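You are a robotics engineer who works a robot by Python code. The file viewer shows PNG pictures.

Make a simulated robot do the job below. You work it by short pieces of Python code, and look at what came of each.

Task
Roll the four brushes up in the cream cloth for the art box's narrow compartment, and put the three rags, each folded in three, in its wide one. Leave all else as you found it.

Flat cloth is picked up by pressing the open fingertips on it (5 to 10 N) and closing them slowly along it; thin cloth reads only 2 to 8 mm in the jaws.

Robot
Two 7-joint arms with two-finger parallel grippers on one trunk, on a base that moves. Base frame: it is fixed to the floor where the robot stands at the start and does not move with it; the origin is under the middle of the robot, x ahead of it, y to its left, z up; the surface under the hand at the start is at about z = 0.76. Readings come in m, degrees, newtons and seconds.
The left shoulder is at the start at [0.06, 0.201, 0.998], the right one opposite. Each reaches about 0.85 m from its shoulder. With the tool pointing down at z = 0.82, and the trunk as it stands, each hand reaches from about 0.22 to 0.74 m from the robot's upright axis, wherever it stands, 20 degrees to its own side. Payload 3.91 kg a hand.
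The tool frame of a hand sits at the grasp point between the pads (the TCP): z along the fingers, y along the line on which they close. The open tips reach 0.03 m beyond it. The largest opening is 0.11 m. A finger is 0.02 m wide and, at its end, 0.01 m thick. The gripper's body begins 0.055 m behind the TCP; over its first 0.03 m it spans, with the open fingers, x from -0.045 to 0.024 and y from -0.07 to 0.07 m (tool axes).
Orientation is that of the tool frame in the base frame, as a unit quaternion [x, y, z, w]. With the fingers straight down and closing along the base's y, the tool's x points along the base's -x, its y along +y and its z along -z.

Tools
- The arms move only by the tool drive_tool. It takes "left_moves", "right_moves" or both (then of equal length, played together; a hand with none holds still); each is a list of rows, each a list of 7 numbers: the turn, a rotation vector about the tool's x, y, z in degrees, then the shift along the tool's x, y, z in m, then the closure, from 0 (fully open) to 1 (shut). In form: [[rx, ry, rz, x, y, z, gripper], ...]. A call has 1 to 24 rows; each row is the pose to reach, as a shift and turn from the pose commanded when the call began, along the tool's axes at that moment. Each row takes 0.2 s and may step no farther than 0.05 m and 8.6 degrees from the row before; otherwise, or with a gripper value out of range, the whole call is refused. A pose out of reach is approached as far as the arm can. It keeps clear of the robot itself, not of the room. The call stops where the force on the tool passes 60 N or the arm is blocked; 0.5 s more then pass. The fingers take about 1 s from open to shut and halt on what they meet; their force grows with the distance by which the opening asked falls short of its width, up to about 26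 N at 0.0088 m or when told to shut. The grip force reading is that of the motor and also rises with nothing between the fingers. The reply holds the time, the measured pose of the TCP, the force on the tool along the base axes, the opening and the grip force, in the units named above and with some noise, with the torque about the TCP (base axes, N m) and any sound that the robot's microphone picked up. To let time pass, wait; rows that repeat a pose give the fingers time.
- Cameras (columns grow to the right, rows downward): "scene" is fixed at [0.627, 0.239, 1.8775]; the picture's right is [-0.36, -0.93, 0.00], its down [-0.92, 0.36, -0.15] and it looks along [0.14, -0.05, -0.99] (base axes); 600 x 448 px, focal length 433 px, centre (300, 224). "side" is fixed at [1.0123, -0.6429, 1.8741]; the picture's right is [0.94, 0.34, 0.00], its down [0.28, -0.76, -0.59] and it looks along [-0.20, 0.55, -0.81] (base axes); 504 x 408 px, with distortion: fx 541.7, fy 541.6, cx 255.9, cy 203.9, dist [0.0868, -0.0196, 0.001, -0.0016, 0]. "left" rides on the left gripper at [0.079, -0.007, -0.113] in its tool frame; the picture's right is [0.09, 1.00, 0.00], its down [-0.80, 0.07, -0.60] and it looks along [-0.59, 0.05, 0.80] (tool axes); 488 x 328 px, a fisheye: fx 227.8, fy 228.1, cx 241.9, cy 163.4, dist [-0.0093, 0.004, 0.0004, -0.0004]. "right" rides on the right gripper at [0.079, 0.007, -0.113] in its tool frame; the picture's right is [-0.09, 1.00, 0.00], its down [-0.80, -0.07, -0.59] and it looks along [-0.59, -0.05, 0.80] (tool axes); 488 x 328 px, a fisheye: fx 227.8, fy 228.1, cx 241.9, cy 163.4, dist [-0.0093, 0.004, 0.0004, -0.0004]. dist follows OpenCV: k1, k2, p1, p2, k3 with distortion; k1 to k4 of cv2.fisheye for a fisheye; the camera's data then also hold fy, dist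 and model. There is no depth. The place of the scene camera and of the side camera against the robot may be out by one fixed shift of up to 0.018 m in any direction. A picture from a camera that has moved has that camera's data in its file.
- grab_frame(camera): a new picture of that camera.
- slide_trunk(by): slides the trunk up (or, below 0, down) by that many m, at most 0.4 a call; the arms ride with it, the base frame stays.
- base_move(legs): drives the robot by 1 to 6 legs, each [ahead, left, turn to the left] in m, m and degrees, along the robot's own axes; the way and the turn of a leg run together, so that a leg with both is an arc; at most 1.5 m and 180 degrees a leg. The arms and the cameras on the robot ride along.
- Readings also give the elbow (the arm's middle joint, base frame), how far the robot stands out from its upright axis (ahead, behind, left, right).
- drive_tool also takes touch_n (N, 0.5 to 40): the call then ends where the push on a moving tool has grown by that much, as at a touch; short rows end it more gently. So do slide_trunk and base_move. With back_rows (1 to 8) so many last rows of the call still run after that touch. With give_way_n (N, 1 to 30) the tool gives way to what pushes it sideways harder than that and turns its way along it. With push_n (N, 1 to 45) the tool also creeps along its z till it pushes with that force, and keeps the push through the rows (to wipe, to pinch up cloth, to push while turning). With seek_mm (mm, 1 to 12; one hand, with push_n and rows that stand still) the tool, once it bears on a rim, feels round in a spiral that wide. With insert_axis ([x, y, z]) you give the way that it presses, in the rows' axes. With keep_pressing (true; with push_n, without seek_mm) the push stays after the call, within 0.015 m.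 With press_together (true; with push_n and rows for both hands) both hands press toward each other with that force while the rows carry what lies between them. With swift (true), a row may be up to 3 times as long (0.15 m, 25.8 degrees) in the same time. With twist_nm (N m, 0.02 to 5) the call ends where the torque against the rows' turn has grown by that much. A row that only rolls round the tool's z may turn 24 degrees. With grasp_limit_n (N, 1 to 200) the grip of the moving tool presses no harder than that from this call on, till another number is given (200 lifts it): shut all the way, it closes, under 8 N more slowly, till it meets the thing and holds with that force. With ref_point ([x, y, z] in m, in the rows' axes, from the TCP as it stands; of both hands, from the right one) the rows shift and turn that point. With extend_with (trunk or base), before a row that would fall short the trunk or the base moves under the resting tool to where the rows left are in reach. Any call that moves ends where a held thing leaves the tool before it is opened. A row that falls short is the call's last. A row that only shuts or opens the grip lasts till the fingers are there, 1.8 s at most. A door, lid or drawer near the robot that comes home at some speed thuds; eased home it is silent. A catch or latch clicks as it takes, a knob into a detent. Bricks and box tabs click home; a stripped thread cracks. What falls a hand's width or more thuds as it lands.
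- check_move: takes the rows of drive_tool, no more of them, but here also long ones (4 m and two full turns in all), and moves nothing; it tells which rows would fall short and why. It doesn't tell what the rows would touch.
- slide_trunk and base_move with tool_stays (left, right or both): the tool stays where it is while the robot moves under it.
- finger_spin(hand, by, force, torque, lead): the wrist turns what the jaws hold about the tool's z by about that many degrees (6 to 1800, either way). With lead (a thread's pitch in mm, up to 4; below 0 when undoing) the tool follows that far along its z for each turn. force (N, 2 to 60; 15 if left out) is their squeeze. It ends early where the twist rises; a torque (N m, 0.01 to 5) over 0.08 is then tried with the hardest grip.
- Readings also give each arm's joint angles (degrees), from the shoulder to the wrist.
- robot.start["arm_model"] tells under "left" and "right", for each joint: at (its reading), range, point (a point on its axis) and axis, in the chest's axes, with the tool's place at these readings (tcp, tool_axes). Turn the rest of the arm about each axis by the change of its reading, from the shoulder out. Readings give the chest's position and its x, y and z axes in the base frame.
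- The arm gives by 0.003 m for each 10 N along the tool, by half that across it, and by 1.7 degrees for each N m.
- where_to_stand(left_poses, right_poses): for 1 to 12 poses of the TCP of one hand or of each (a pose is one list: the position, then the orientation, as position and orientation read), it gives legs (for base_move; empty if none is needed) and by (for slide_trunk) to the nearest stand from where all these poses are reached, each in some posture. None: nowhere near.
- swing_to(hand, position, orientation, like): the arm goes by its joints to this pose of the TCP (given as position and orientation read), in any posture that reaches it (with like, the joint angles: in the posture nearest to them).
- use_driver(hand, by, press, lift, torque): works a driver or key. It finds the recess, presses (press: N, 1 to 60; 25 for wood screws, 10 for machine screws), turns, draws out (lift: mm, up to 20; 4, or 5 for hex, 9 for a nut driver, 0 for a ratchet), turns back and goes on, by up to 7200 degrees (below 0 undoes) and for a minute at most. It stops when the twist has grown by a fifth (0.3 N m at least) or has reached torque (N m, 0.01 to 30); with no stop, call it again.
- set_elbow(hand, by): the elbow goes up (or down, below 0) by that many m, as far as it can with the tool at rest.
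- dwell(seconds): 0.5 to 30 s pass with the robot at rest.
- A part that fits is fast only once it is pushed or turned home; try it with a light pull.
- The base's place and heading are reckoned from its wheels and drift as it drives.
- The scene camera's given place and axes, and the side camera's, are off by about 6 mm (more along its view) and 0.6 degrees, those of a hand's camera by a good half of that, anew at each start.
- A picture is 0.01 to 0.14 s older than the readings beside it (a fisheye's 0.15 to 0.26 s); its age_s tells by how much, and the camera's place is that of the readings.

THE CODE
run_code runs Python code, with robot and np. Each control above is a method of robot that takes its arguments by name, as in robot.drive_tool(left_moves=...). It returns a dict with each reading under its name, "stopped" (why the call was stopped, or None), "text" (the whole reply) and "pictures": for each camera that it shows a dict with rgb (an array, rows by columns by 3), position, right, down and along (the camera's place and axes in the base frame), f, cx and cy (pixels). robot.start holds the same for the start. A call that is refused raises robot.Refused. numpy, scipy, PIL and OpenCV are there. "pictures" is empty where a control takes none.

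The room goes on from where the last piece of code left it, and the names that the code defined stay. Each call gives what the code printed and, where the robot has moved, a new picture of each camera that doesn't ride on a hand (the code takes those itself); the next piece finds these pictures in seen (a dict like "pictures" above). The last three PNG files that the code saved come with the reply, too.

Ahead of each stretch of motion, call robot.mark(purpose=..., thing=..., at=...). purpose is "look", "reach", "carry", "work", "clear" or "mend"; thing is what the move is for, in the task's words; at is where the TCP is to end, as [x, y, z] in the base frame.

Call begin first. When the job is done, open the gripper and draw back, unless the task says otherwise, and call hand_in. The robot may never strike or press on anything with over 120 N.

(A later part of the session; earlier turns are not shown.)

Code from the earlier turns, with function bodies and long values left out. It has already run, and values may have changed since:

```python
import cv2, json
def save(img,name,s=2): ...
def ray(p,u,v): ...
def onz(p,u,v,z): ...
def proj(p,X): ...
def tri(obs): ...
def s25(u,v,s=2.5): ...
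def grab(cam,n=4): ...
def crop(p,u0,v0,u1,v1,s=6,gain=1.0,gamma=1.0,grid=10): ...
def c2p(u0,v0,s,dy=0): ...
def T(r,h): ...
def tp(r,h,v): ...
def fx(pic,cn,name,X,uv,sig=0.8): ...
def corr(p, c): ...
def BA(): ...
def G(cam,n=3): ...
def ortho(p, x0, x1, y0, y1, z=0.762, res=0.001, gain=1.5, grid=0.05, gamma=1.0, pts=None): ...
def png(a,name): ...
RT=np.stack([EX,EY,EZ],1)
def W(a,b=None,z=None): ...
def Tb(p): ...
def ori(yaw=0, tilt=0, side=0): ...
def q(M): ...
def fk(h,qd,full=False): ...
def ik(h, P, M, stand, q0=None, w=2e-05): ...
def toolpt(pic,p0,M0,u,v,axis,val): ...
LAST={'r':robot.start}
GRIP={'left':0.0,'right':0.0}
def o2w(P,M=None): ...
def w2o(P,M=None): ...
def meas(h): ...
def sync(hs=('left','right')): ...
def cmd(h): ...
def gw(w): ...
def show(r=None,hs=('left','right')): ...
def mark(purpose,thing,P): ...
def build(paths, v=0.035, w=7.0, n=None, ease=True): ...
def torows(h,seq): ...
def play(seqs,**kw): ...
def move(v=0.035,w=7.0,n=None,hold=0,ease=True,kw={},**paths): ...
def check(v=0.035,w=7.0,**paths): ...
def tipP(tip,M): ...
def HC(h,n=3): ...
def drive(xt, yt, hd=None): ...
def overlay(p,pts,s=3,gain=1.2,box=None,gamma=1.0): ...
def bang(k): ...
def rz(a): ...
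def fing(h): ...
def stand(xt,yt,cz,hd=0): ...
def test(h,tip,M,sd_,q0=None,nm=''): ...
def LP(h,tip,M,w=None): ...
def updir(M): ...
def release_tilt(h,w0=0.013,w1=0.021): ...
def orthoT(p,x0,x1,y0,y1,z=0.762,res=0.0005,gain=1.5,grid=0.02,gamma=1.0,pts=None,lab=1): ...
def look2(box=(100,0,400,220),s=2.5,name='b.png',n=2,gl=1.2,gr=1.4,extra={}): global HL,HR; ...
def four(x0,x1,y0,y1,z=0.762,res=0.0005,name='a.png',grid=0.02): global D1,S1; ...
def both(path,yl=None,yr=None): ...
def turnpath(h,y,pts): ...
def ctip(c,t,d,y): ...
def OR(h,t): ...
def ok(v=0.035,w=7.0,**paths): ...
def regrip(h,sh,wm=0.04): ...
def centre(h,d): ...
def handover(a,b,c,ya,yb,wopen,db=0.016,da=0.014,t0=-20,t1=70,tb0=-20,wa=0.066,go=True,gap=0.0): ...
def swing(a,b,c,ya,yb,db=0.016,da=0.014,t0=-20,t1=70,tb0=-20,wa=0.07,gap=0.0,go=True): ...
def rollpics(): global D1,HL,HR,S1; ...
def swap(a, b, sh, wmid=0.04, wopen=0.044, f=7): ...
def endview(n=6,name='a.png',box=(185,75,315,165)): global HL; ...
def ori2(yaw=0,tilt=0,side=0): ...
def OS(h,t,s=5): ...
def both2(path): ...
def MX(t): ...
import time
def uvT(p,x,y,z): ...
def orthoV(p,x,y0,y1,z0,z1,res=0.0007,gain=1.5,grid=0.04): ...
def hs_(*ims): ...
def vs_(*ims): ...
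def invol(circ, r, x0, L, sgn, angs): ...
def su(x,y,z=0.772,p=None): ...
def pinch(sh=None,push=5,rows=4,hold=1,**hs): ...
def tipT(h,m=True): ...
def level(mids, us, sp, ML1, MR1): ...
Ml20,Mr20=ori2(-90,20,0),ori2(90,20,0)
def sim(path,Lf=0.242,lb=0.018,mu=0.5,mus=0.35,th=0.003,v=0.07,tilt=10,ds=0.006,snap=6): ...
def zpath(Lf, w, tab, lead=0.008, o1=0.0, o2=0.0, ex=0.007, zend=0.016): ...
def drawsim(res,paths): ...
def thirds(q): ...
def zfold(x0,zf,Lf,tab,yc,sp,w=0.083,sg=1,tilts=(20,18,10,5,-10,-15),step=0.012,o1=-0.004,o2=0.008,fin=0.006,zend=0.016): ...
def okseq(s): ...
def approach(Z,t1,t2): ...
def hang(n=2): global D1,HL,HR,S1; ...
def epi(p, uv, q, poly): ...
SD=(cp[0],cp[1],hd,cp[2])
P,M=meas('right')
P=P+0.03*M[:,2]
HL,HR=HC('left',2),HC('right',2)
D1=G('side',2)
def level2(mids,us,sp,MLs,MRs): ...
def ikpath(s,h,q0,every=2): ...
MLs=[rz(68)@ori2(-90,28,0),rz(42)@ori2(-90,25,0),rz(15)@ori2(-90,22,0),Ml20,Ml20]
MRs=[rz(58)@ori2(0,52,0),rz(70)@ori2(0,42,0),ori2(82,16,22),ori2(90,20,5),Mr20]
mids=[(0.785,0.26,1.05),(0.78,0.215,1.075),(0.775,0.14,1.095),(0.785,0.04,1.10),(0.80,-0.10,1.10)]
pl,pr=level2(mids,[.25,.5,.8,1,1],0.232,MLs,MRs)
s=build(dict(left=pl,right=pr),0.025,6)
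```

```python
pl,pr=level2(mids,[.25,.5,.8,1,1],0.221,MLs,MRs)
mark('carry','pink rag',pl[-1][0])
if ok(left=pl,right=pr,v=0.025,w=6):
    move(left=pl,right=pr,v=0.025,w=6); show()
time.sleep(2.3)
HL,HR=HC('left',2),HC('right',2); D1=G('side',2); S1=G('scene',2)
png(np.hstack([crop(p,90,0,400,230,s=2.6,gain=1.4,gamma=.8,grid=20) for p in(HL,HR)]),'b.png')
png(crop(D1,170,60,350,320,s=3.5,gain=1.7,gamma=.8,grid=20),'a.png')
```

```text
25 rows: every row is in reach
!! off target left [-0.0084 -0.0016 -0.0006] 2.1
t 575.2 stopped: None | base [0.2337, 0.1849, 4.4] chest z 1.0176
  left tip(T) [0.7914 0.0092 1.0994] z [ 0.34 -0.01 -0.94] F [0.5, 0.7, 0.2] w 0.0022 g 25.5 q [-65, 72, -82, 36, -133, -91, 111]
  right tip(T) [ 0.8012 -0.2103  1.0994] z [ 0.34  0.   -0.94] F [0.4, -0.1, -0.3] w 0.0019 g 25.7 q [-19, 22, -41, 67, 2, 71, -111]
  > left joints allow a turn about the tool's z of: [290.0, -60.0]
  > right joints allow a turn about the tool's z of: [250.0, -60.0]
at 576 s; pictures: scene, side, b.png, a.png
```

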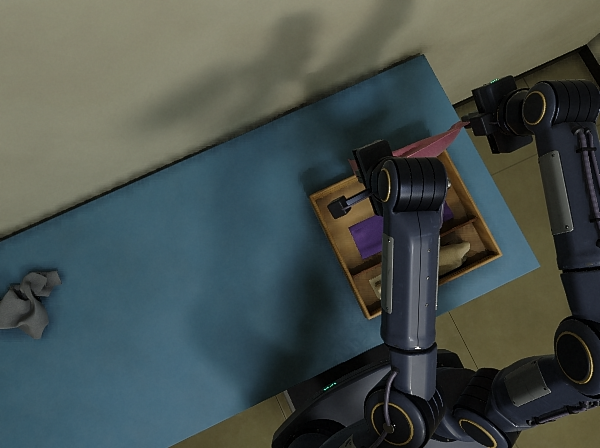

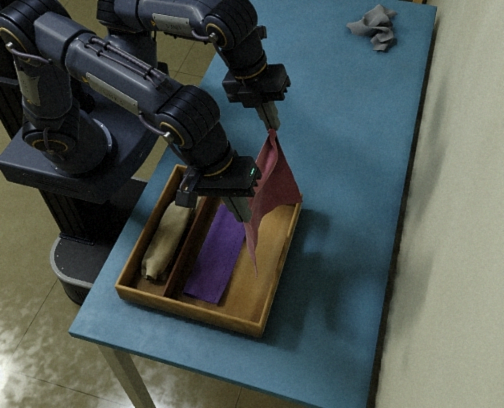

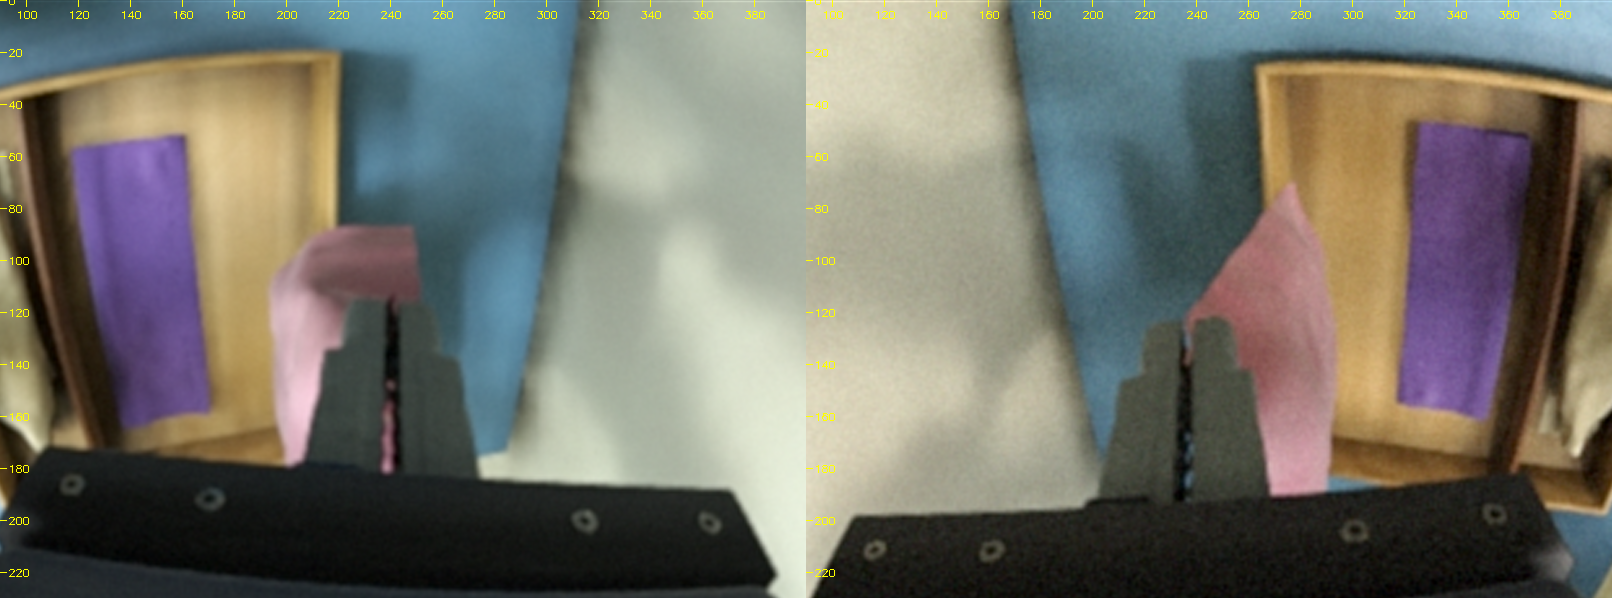

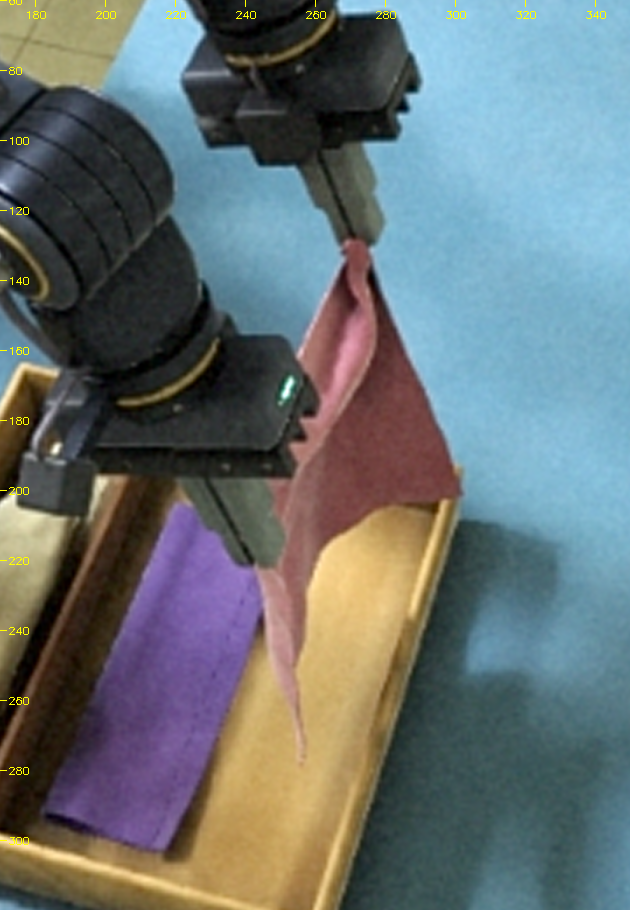

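```python
print(LAST['r']['text'])
pl=[LP('left',(0.79,0.028,1.10),Ml20,None)]; pr=[LP('right',(0.79,-0.222,1.10),Mr20,None)]
mark('work','pink rag',pl[-1][0])
if ok(left=pl,right=pr,v=0.004):
    r=move(left=pl,right=pr,v=0.004,ease=False,kw=dict(touch_n=1.5)); show()
print(np.linalg.norm(tipT('left')-tipT('right')))
time.sleep(2.3)
HL,HR=HC('left',2),HC('right',2); D1=G('side',2); S1=G('scene',2)
png(np.hstack([crop(p,140,30,340,200,s=4,gain=1.4,gamma=.8,grid=10) for p in(HL,HR)]),'b.png')
png(hs_(crop(D1,200,110,330,300,s=4.5,gain=1.7,gamma=.8,grid=10),crop(S1,330,100,490,200,s=5,gain=2.2,gamma=.8,grid=10)),'a.png')
```

```text
time: 575.2
left_position: [0.7788, 0.0625, 1.1276]
left_orientation: [0.686, 0.707, 0.126, 0.118]
left_ft_force: [0.5, 0.7, 0.2]
left_moment: [-0.08, 0.06, -0.02]
left_width: 0.0022
left_gripper_force: 25.5
left_joint angles: [-65.2, 71.6, -82.1, 35.7, -133.4, -90.9, 110.7]
left_elbow: [0.43, 0.163, 1.218]
right_position: [0.8035, -0.1561, 1.1276]
right_orientation: [0.721, -0.672, 0.117, -0.125]
right_ft_force: [0.4, -0.1, -0.3]
right_moment: [0.03, 0.05, -0.03]
right_width: 0.0019
right_gripper_force: 25.7
right_joint angles: [-18.6, 21.9, -41.4, 67.0, 2.5, 70.7, -111.3]
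right_elbow: [0.432, -0.073, 1.326]
left joints allow a turn about the tool's z of: [290.0, -60.0]
right joints allow a turn about the tool's z of: [250.0, -60.0]
trunk travel left (down, up): [-0.462, 0.128]
robot x, y, heading: [0.2337, 0.1849, 4.4]
stands out: [0.58, 0.29, 0.3, 0.48]
chest position: [0.2361, 0.1836, 1.0176]
chest axes: [[0.9975, 0.0708, -0.002], [-0.0708, 0.9975, 0.0014], [0.0021, -0.0013, 1.0]]
6 rows: every row is in reach
t 577.1 stopped: stopped in row 3 (right hand): the force on the tool changed by as much as was asked; the commanded pose now lies on the row's line, as far along as the tool got | base [0.2337, 0.1849, 4.4] chest z 1.0176
  left tip(T) [0.7905 0.0127 1.0998] z [ 0.34 -0.01 -0.94] F [0.2, -0.9, 0.4] w 0.0022 g 25.8 q [-66, 71, -82, 37, -133, -91, 111]
  right tip(T) [ 0.7995 -0.2128  1.0989] z [ 0.34  0.   -0.94] F [0.3, 1.0, -0.1] w 0.0019 g 26.2 q [-18, 22, -41, 67, 2, 71, -112]
  > left joints allow a turn about the tool's z of: [290.0, -60.0]
  > right joints allow a turn about the tool's z of: [260.0, -70.0]
0.2257293031499835
at 579 s; pictures: scene, side, b.png, a.png
```

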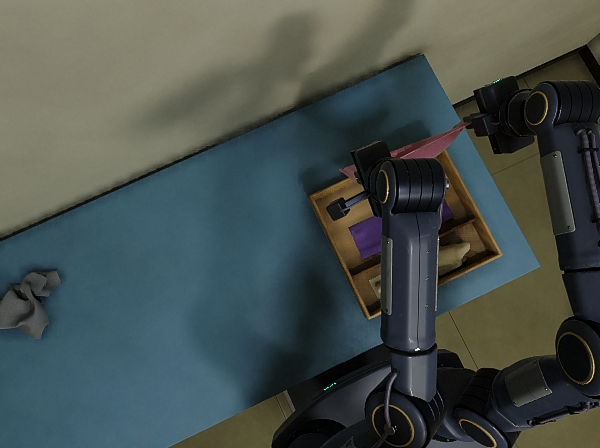

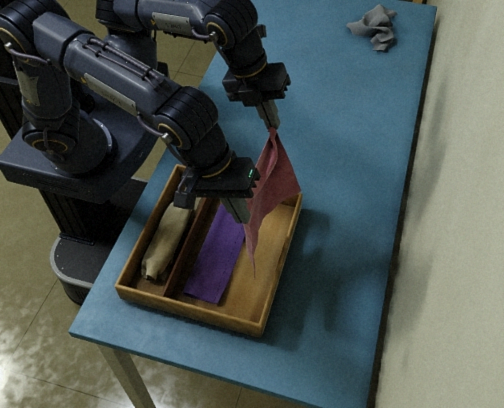

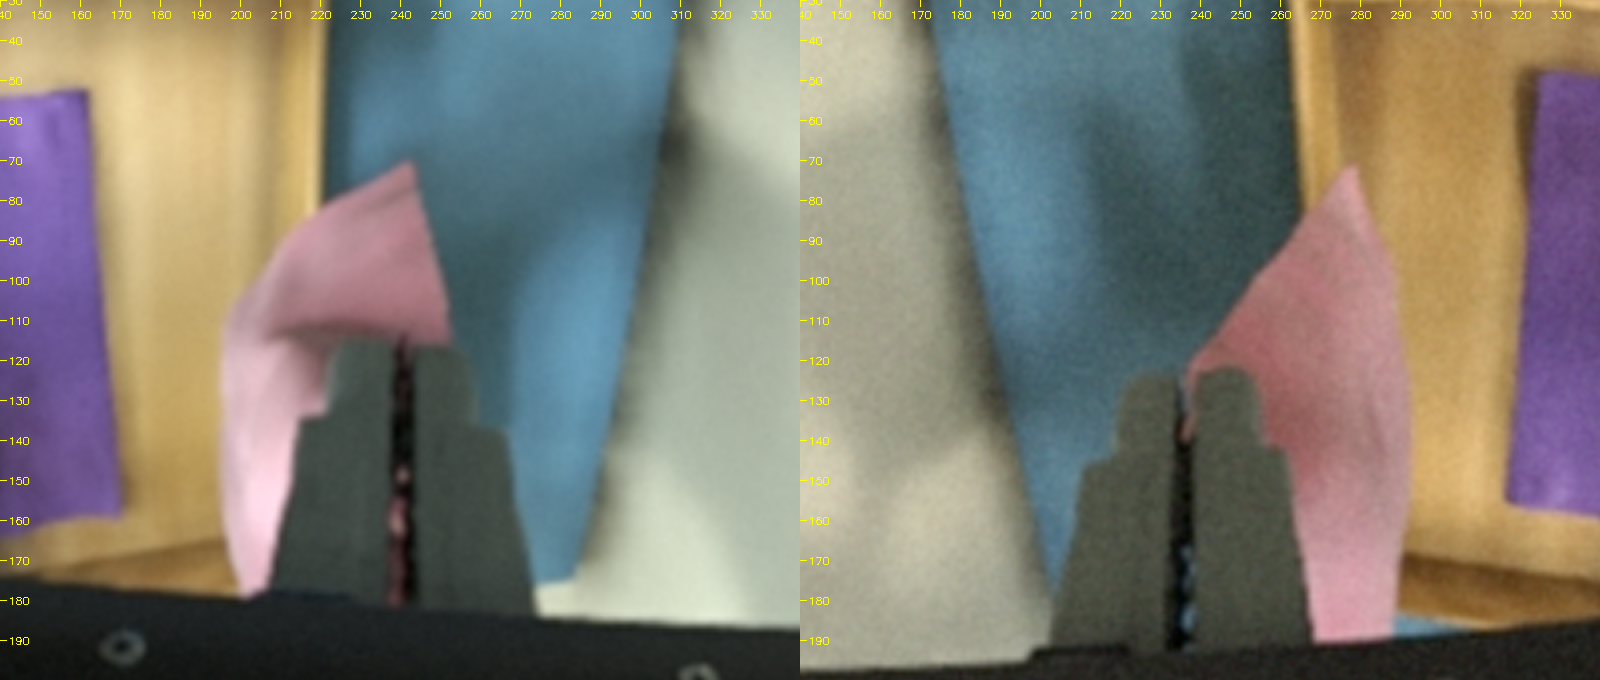

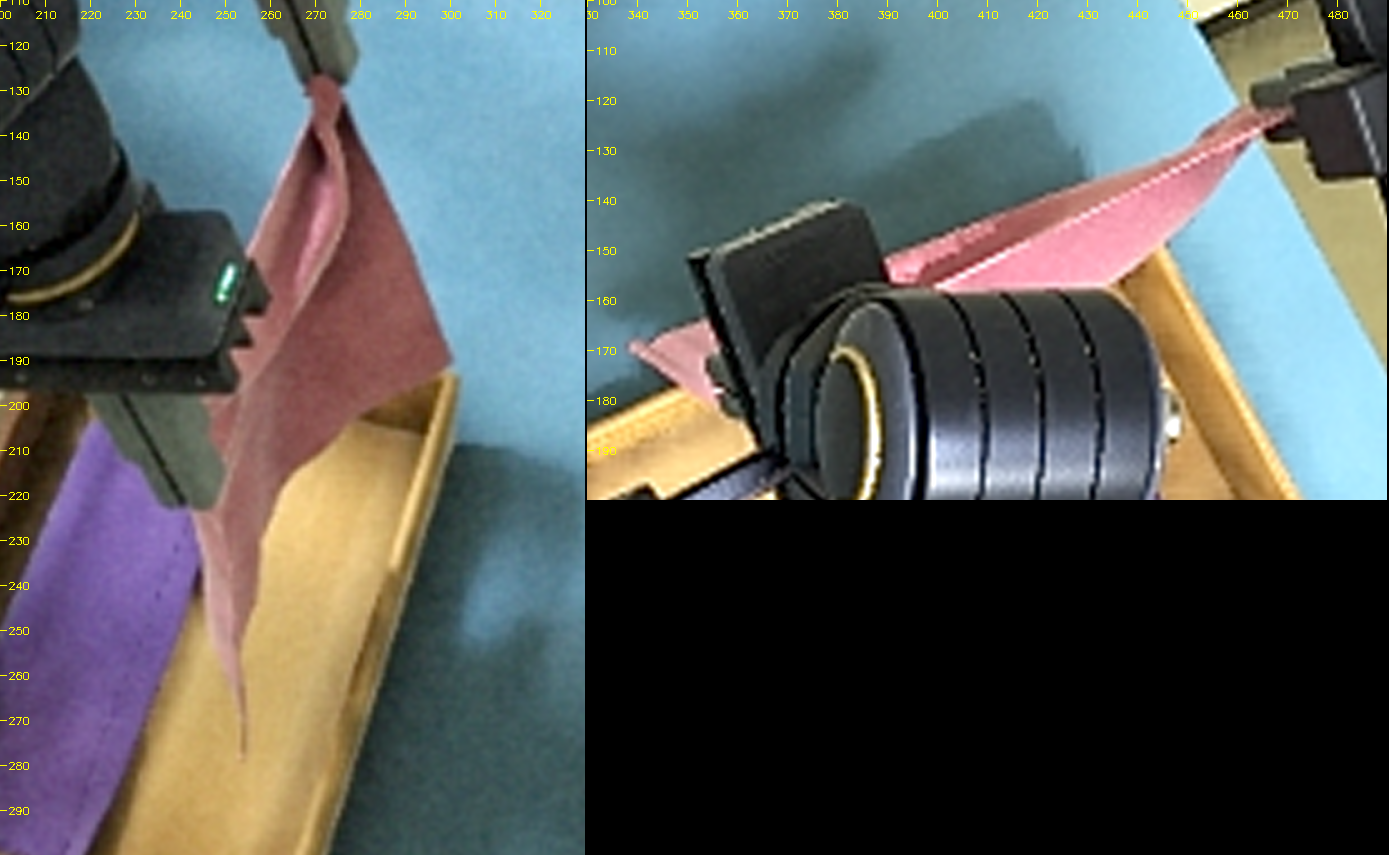

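```python
HL,HR=HC('left',3),HC('right',3); D1=G('side',4); S1=G('scene',4)
for ob in ([(HL,243,70),(D1,300.5,190)],[(HL,243,70),(S1,338,169)],[(D1,300.5,190),(S1,338,169)],[(HR,278,71),(D1,253.5,279)]):
    X,e=tri(ob); print(Tb(X).round(4),e)
print(tipT('left'),tipT('right'))
png(hs_(crop(D1,240,105,300,215,s=8,gain=1.9,gamma=.8,grid=10),crop(S1,370,110,480,175,s=8,gain=2.0,gamma=.8,grid=10)),'a.png')
png(np.hstack([cv2.resize(np.clip(np.asarray(p['rgb'])*1.3,0,255).astype(np.uint8),None,fx=1.6,fy=1.6) for p in(HL,HR)]),'b.png')
```

```text
[0.8561 0.0091 0.9207] [0.0033, 0.0033]
[0.8527 0.0112 0.9356] [0.003, 0.003]
[0.8542 0.0055 0.923 ] [0.0006, 0.0006]
[ 0.812  -0.2076  0.8774] [0.0025, 0.0025]
[0.79054494 0.01272572 1.09977501] [ 0.79948078 -0.21282478  1.09885754]
at 579 s; pictures: a.png, b.png
```

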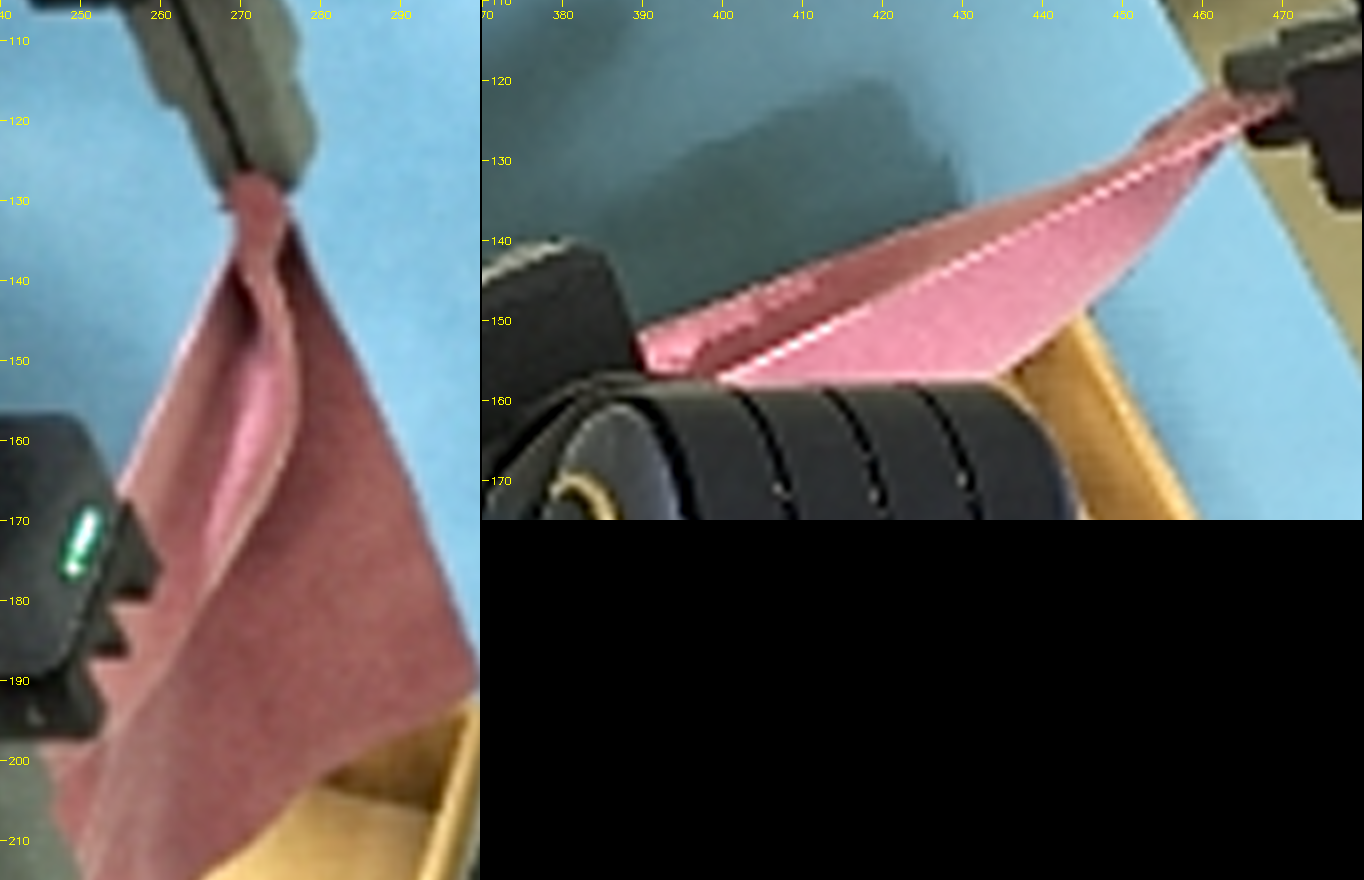

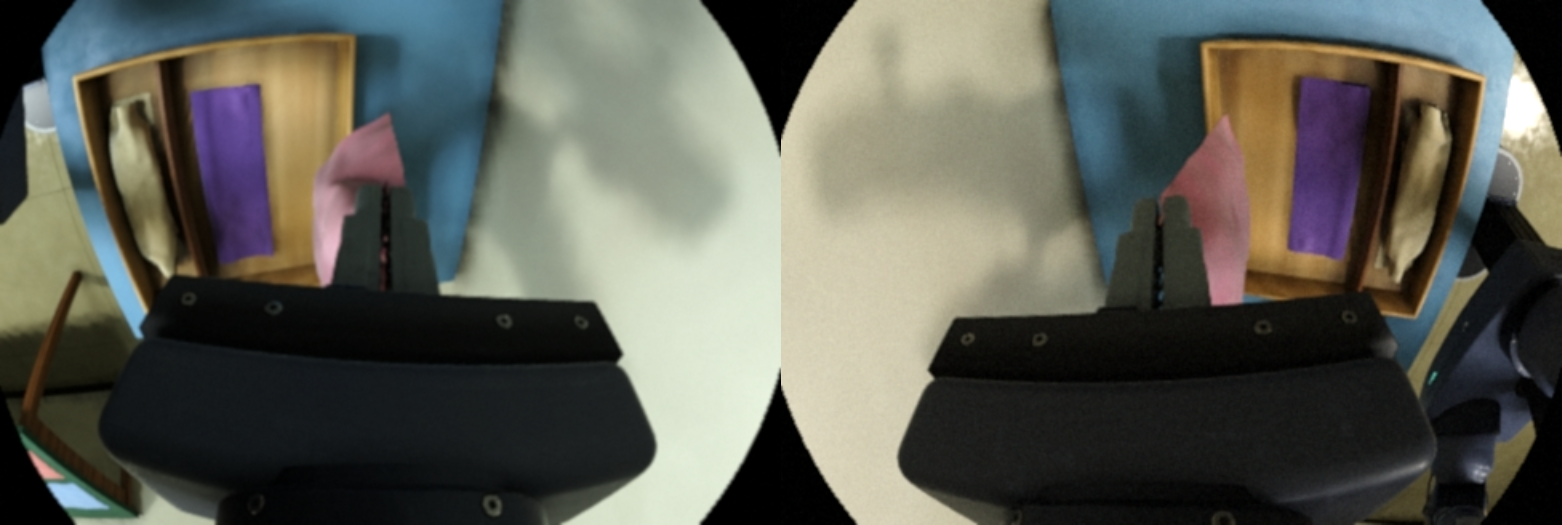

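```python
sp=0.2225
pl=[LP('left',(0.775,0.0115,1.045),ori2(-90,15,0),None),LP('left',(0.752,0.0112,0.988),ori2(-90,8,0),None)]
pr=[LP('right',(0.778,-0.2115,1.066),ori2(90,15,0),None),LP('right',(0.752,-0.2112,1.019),ori2(90,8,0),None)]
mark('carry','pink rag',pl[-1][0])
if ok(left=pl,right=pr,v=0.012):
    r=move(left=pl,right=pr,v=0.012); show()
print(np.linalg.norm(tipT('left')-tipT('right')))
time.sleep(2.3)
def see2():
    global HL,HR,D1,S1
    HL,HR=HC('left',2),HC('right',2); D1=G('side',3); S1=G('scene',3)
    png(np.hstack([crop(p,140,10,340,200,s=4,gain=1.4,gamma=.8,grid=10) for p in(HL,HR)]),'b.png')
    png(hs_(crop(D1,170,140,320,320,s=4.7,gain=1.7,gamma=.8,grid=10),crop(S1,310,120,490,270,s=4.7,gain=2.2,gamma=.8,grid=10)),'a.png')
see2()
```

```text
11 rows: every row is in reach
t 581.5 stopped: None | base [0.2337, 0.1849, 4.4] chest z 1.0176
  left tip(T) [0.7514 0.0107 0.9879] z [ 0.14 -0.   -0.99] F [0.1, -1.5, 0.9] w 0.0022 g 26.2 q [-70, 77, -78, 53, -130, -87, 108]
  right tip(T) [ 0.7522 -0.2099  1.0194] z [ 0.14  0.   -0.99] F [0.2, 2.2, -1.0] w 0.0019 g 25.8 q [-17, 23, -42, 78, -1, 69, -111]
  > left joints allow a turn about the tool's z of: [290.0, -70.0]
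  > right joints allow a turn about the tool's z of: [200.0, -70.0]
0.2229304428160591
at 583 s; pictures: scene, side, b.png, a.png
```

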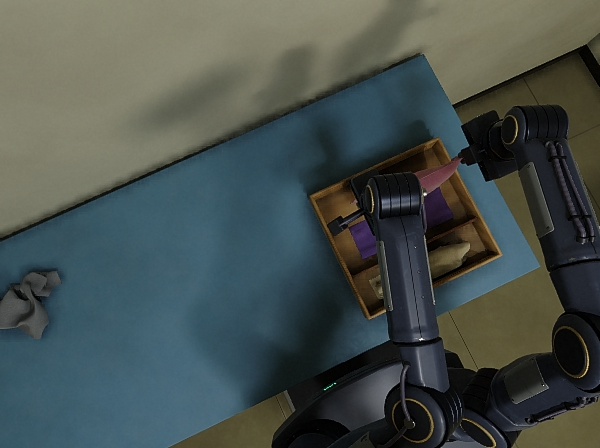

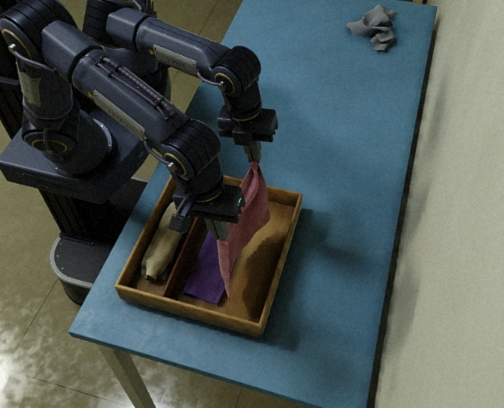

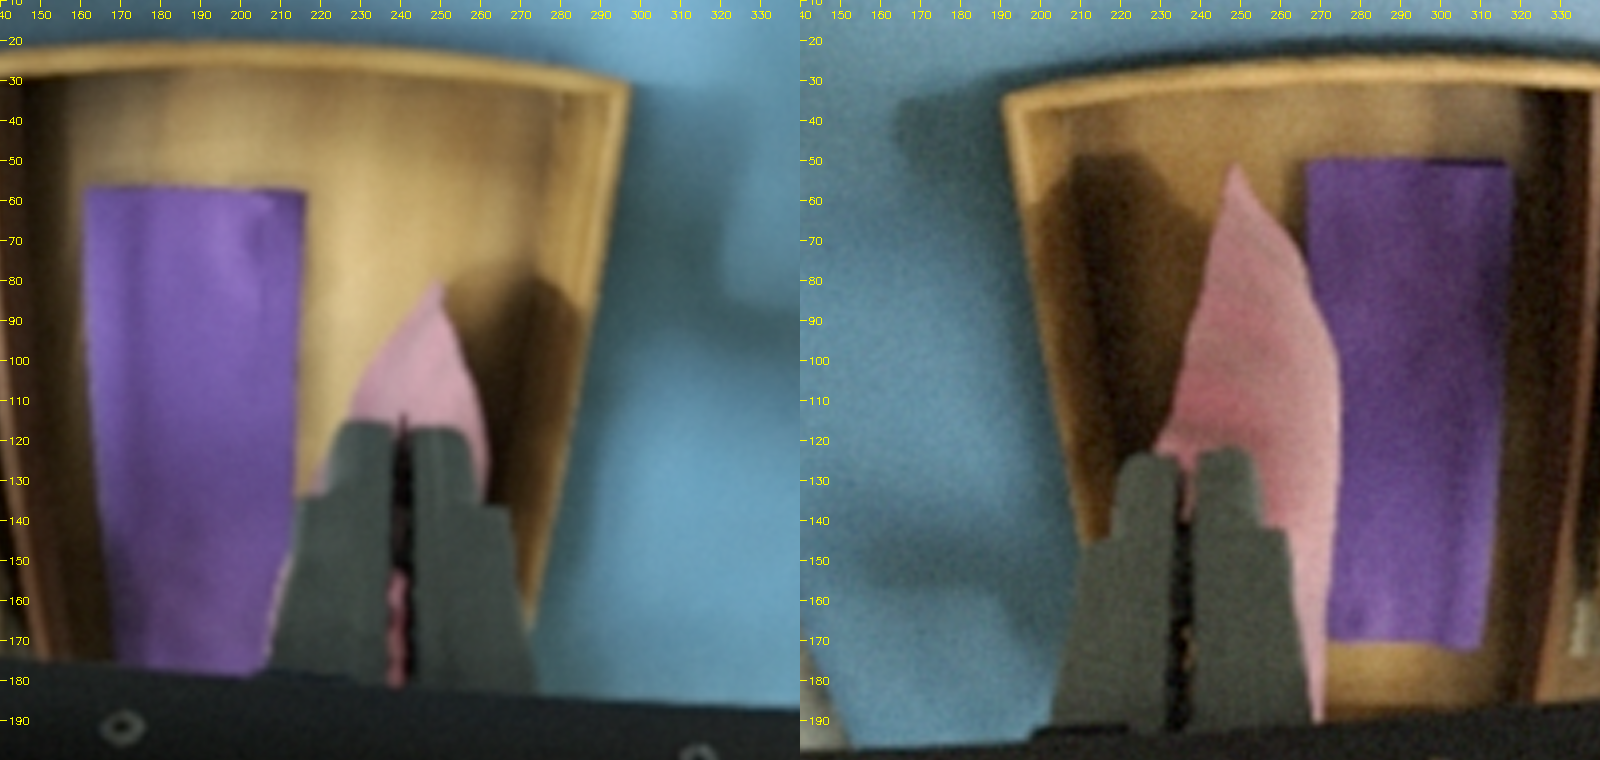

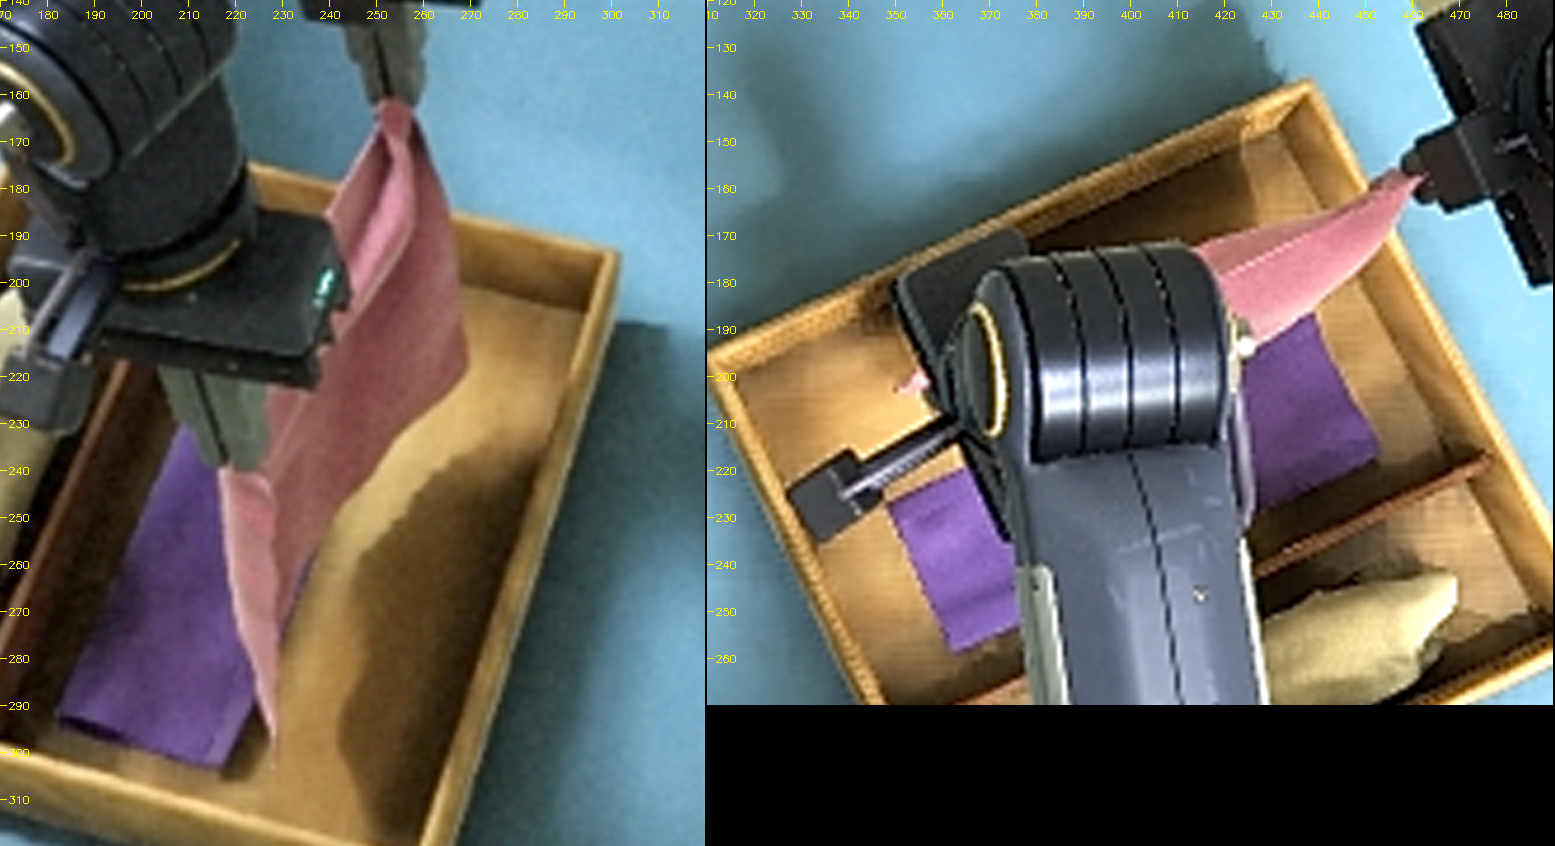

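```python
for ob,h in (([(HL,249.5,80),(D1,269.5,219)],'left'),([(HL,249.5,80),(S1,350,202.5)],'left'),([(D1,269.5,219),(S1,350,202.5)],'left'),([(HR,249,50.5),(D1,227.5,303)],'right')):
    X,e=tri(ob); print(Tb(X).round(4),e,np.linalg.norm(Tb(X)-tipT(h)).round(4))
HL,HR=HC('left',3),HC('right',3); D1=G('side',6)
png(hs_(crop(D1,225,150,285,250,s=9,gain=1.9,gamma=.8,grid=10),crop(D1,200,225,260,315,s=9,gain=1.9,gamma=.8,grid=10)),'a.png')
png(np.hstack([orthoT(p,0.62,0.87,-0.29,0.09,z=0.771,gain=1.4,res=0.0005,grid=0.02) for p in(HL,HR)]),'b.png')
```

```text
[ 0.7916 -0.0059  0.8009] [0.0027, 0.0027] 0.192
[ 0.796  -0.0106  0.7853] [0.0019, 0.0019] 0.2086
[ 0.7908 -0.0086  0.8038] [0.0012, 0.0012] 0.1892
[ 0.7641 -0.24    0.8024] [0.0028, 0.0028] 0.2193
at 583 s; pictures: a.png, b.png
```

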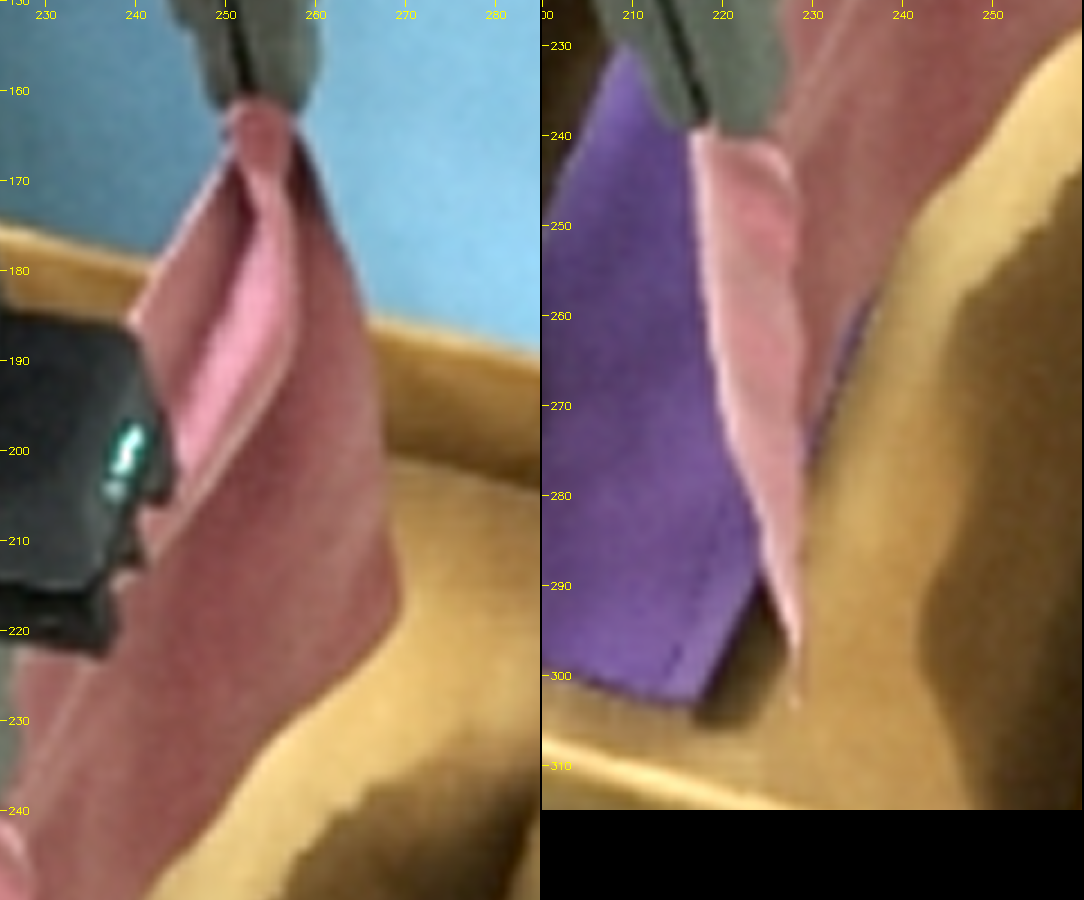

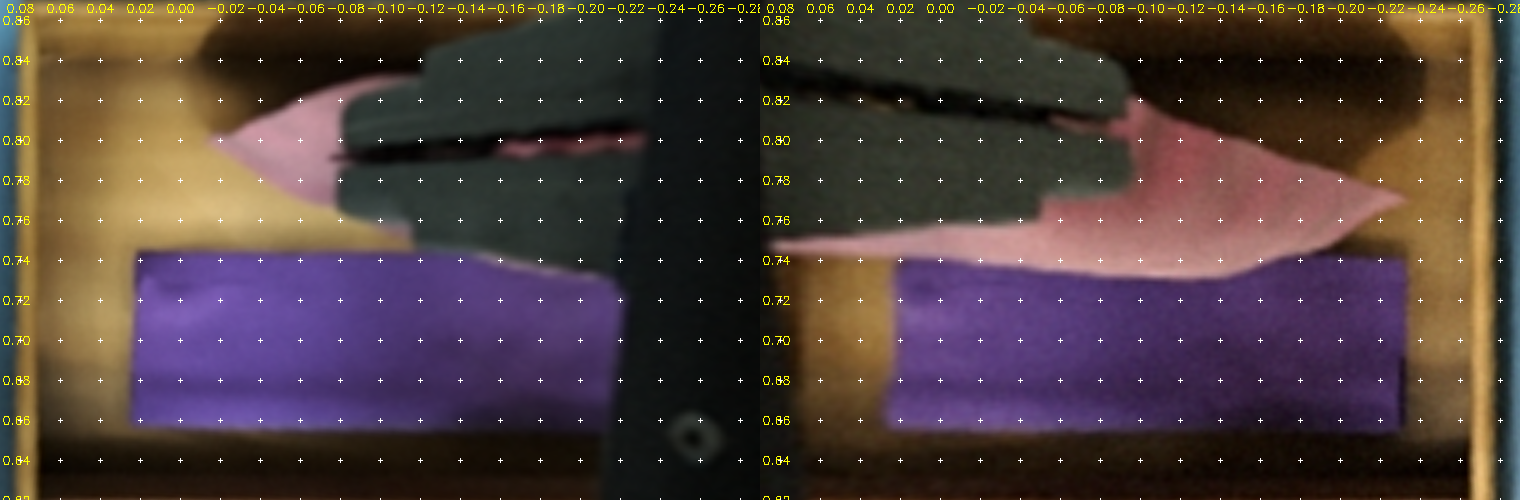

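```python
Z=zfold(0.750,zf=0.768,Lf=dict(left=0.195,right=0.220),tab=dict(left=0.043,right=0.020),yc=(-0.094,-0.102),sp=0.2225,w=0.078,sg=1,tilts=(5,5,5,0,-10,-15))
n=len(Z['left']); xs=np.array([Tb(a[0]+.03*a[1][:,2])[0] for a in Z['right']]); k1=int(xs[:n//2+2].argmax()); k2=k1+int(xs[k1:].argmin())
off=np.interp(np.arange(n),[0,k1,k2,n-1],[-0.012,-0.010,-0.003,0])
Z['left']=[(P+RT@np.array([o,0,0]),M,g) for (P,M,g),o in zip(Z['left'],off)]
A_=build({h:[(Z[h][0][0],Z[h][0][1],None)] for h in Z},v=0.012,ease=False)
S={h:A_[h]+Z[h][1:] for h in Z}
for a,b in zip(S['left'],S['right']):
    ta,tb=Tb(a[0]+.03*a[1][:,2]),Tb(b[0]+.03*b[1][:,2]); print(ta.round(3),tb.round(3),round(float(np.linalg.norm(ta-tb)),4))
okseq(S)
```

```text
[0.747 0.013 0.981] [ 0.751 -0.209  1.01 ] 0.2244
[0.743 0.015 0.974] [ 0.751 -0.207  1.001] 0.2242
[0.738 0.017 0.967] [ 0.75  -0.205  0.992] 0.2242
[0.746 0.016 0.961] [ 0.758 -0.207  0.986] 0.2242
[0.755 0.015 0.953] [ 0.766 -0.207  0.978] 0.2242
[0.763 0.015 0.945] [ 0.774 -0.207  0.97 ] 0.2242
[0.772 0.015 0.937] [ 0.783 -0.207  0.962] 0.2242
[0.78  0.015 0.929] [ 0.791 -0.208  0.954] 0.2242
[0.789 0.015 0.921] [ 0.799 -0.208  0.946] 0.2242
[0.797 0.014 0.913] [ 0.807 -0.208  0.938] 0.2241
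[0.806 0.014 0.905] [ 0.816 -0.208  0.93 ] 0.2241
[0.814 0.014 0.897] [ 0.824 -0.208  0.922] 0.2241
[0.807 0.014 0.888] [ 0.817 -0.209  0.913] 0.2241
[0.8   0.014 0.879] [ 0.809 -0.209  0.904] 0.2241
[0.794 0.014 0.871] [ 0.802 -0.209  0.896] 0.224
[0.787 0.013 0.862] [ 0.794 -0.209  0.887] 0.224
[0.78  0.013 0.853] [ 0.787 -0.209  0.878] 0.224
[0.773 0.013 0.844] [ 0.779 -0.209  0.869] 0.224
[0.766 0.013 0.835] [ 0.772 -0.209  0.86 ] 0.224
[0.759 0.013 0.826] [ 0.764 -0.21   0.851] 0.224
[0.753 0.013 0.818] [ 0.757 -0.21   0.843] 0.2239
[0.746 0.013 0.809] [ 0.749 -0.21   0.834] 0.2239
[0.739 0.012 0.8  ] [ 0.742 -0.21   0.825] 0.2239
[0.746 0.012 0.797] [ 0.754 -0.21   0.816] 0.2234
[0.753 0.012 0.794] [ 0.766 -0.211  0.806] 0.2232
[0.76  0.011 0.791] [ 0.778 -0.211  0.797] 0.2234
[0.766 0.011 0.788] [ 0.79  -0.212  0.788] 0.2237
[0.779 0.009 0.784] [ 0.802 -0.213  0.784] 0.2237
28 rows: every row is in reach
at 583 s; pictures: scene, side
```

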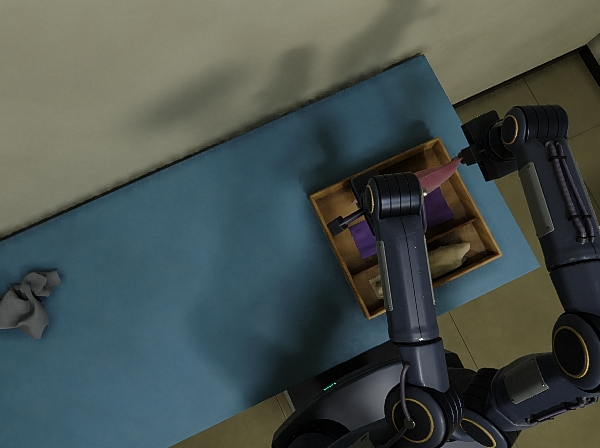

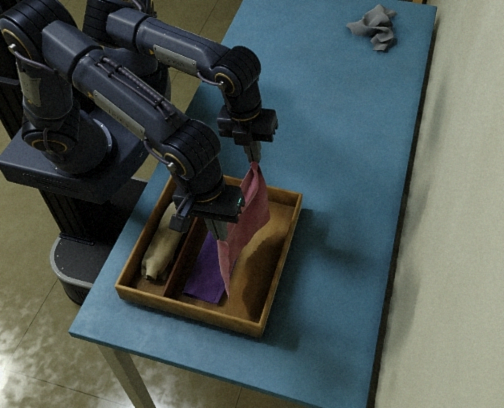

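```python
dy=RT@np.array([0,0.0007,0])
S['left']=[(P-dy,M,g) for P,M,g in S['left']]; S['right']=[(P+dy,M,g) for P,M,g in S['right']]
mark('work','pink rag',S['right'][-1][0])
play({h:S[h][:12] for h in S}); show()
HL,HR=HC('left',2),HC('right',2); D1=G('side',3); S1=G('scene',3)
png(crop(D1,170,170,320,340,s=5,gain=1.9,gamma=.8,grid=10),'a.png')
png(np.hstack([orthoT(p,0.62,0.87,-0.29,0.09,z=0.769,gain=1.5,res=0.0005,grid=0.02) for p in(HL,HR)]),'b.png')
```

```text
t 585.6 stopped: None | base [0.2337, 0.1849, 4.4] chest z 1.0179
  left tip(T) [0.8149 0.0133 0.8966] z [ 0.09  0.   -1.  ] F [0.2, -0.3, 0.3] w 0.0022 g 26.1 q [-56, 86, -73, 39, -126, -84, 110]
  right tip(T) [ 0.8242 -0.2067  0.9224] z [ 0.09  0.   -1.  ] F [0.0, 1.4, -0.4] w 0.0019 g 25.9 q [-7, 41, -37, 67, 8, 65, -114]
  > left joints allow a turn about the tool's z of: [290.0, -60.0]
  > right joints allow a turn about the tool's z of: [240.0, -70.0]
at 586 s; pictures: scene, side, a.png, b.png
```

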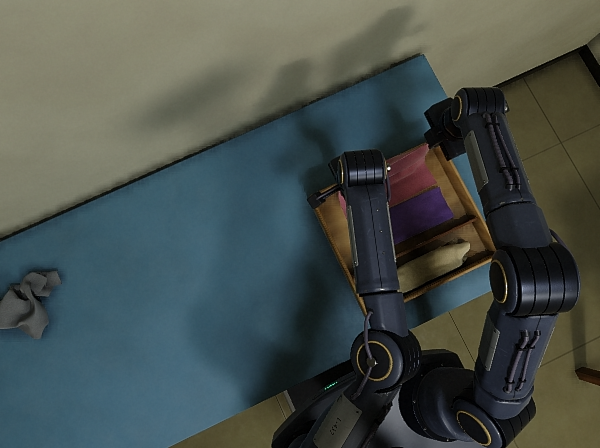

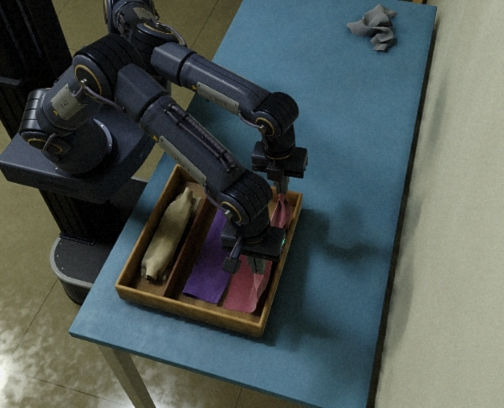

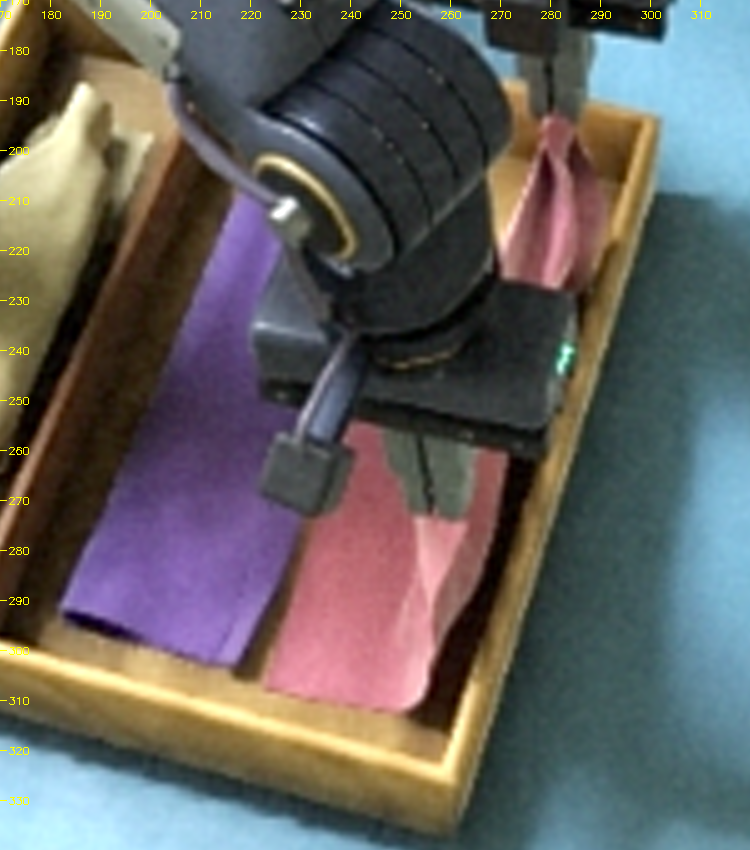

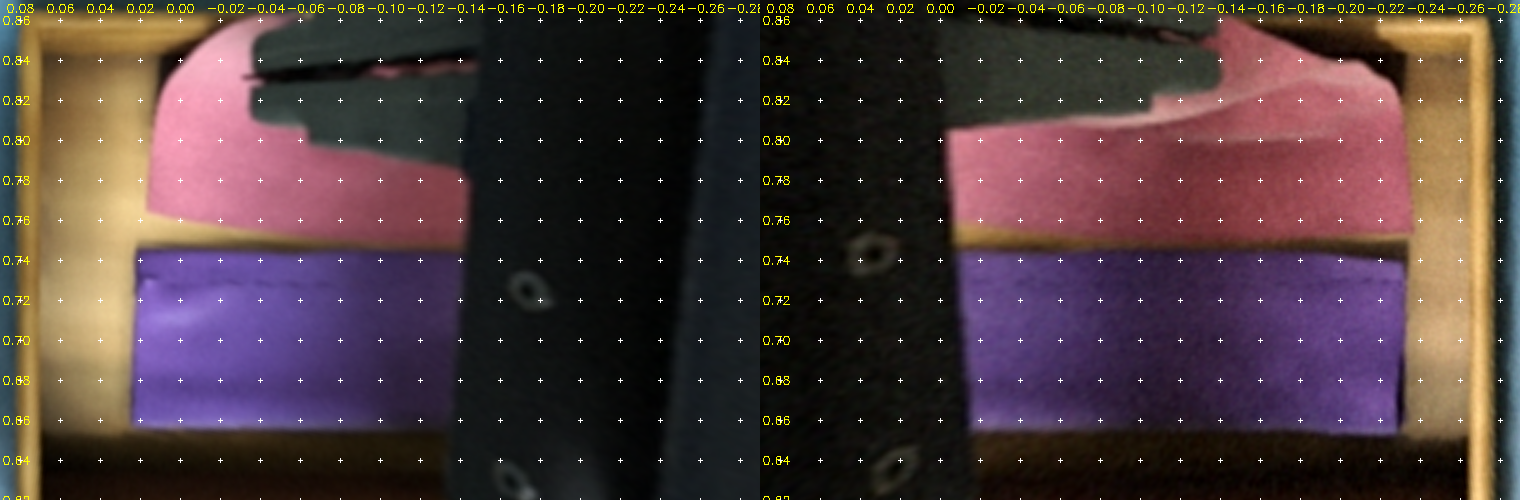

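```python
play({h:S[h][12:] for h in S}); show()
HL,HR=HC('left',2),HC('right',2); D1=G('side',3); S1=G('scene',3)
png(hs_(crop(D1,170,170,320,340,s=5,gain=1.9,gamma=.8,grid=10),crop(S1,310,120,490,270,s=4.7,gain=2.2,gamma=.8,grid=10)),'a.png')
png(np.hstack([orthoT(p,0.62,0.87,-0.29,0.09,z=0.774,gain=1.5,res=0.0005,grid=0.02) for p in(HL,HR)]),'b.png')
png(np.hstack([crop(p,100,20,380,200,s=2.9,gain=1.4,gamma=.8,grid=20) for p in(HL,HR)]),'c.png')
```

```text
t 589.6 stopped: None | base [0.2337, 0.1849, 4.4] chest z 1.0171
  left tip(T) [0.7798 0.008  0.7835] z [-0.26 -0.   -0.97] F [0.0, 0.5, 0.3] w 0.0022 g 26.0 q [-40, 98, -65, 17, -123, -97, 118]
  right tip(T) [ 0.8023 -0.2112  0.7842] z [-0.26  0.01 -0.97] F [-0.2, 0.6, 0.4] w 0.0019 g 26.4 q [3, 63, -35, 53, 7, 76, -112]
  > left joints allow a turn about the tool's z of: [290.0, -50.0]
  > right joints allow a turn about the tool's z of: [300.0, -70.0]
at 590 s; pictures: scene, side, a.png, b.png, c.png
```

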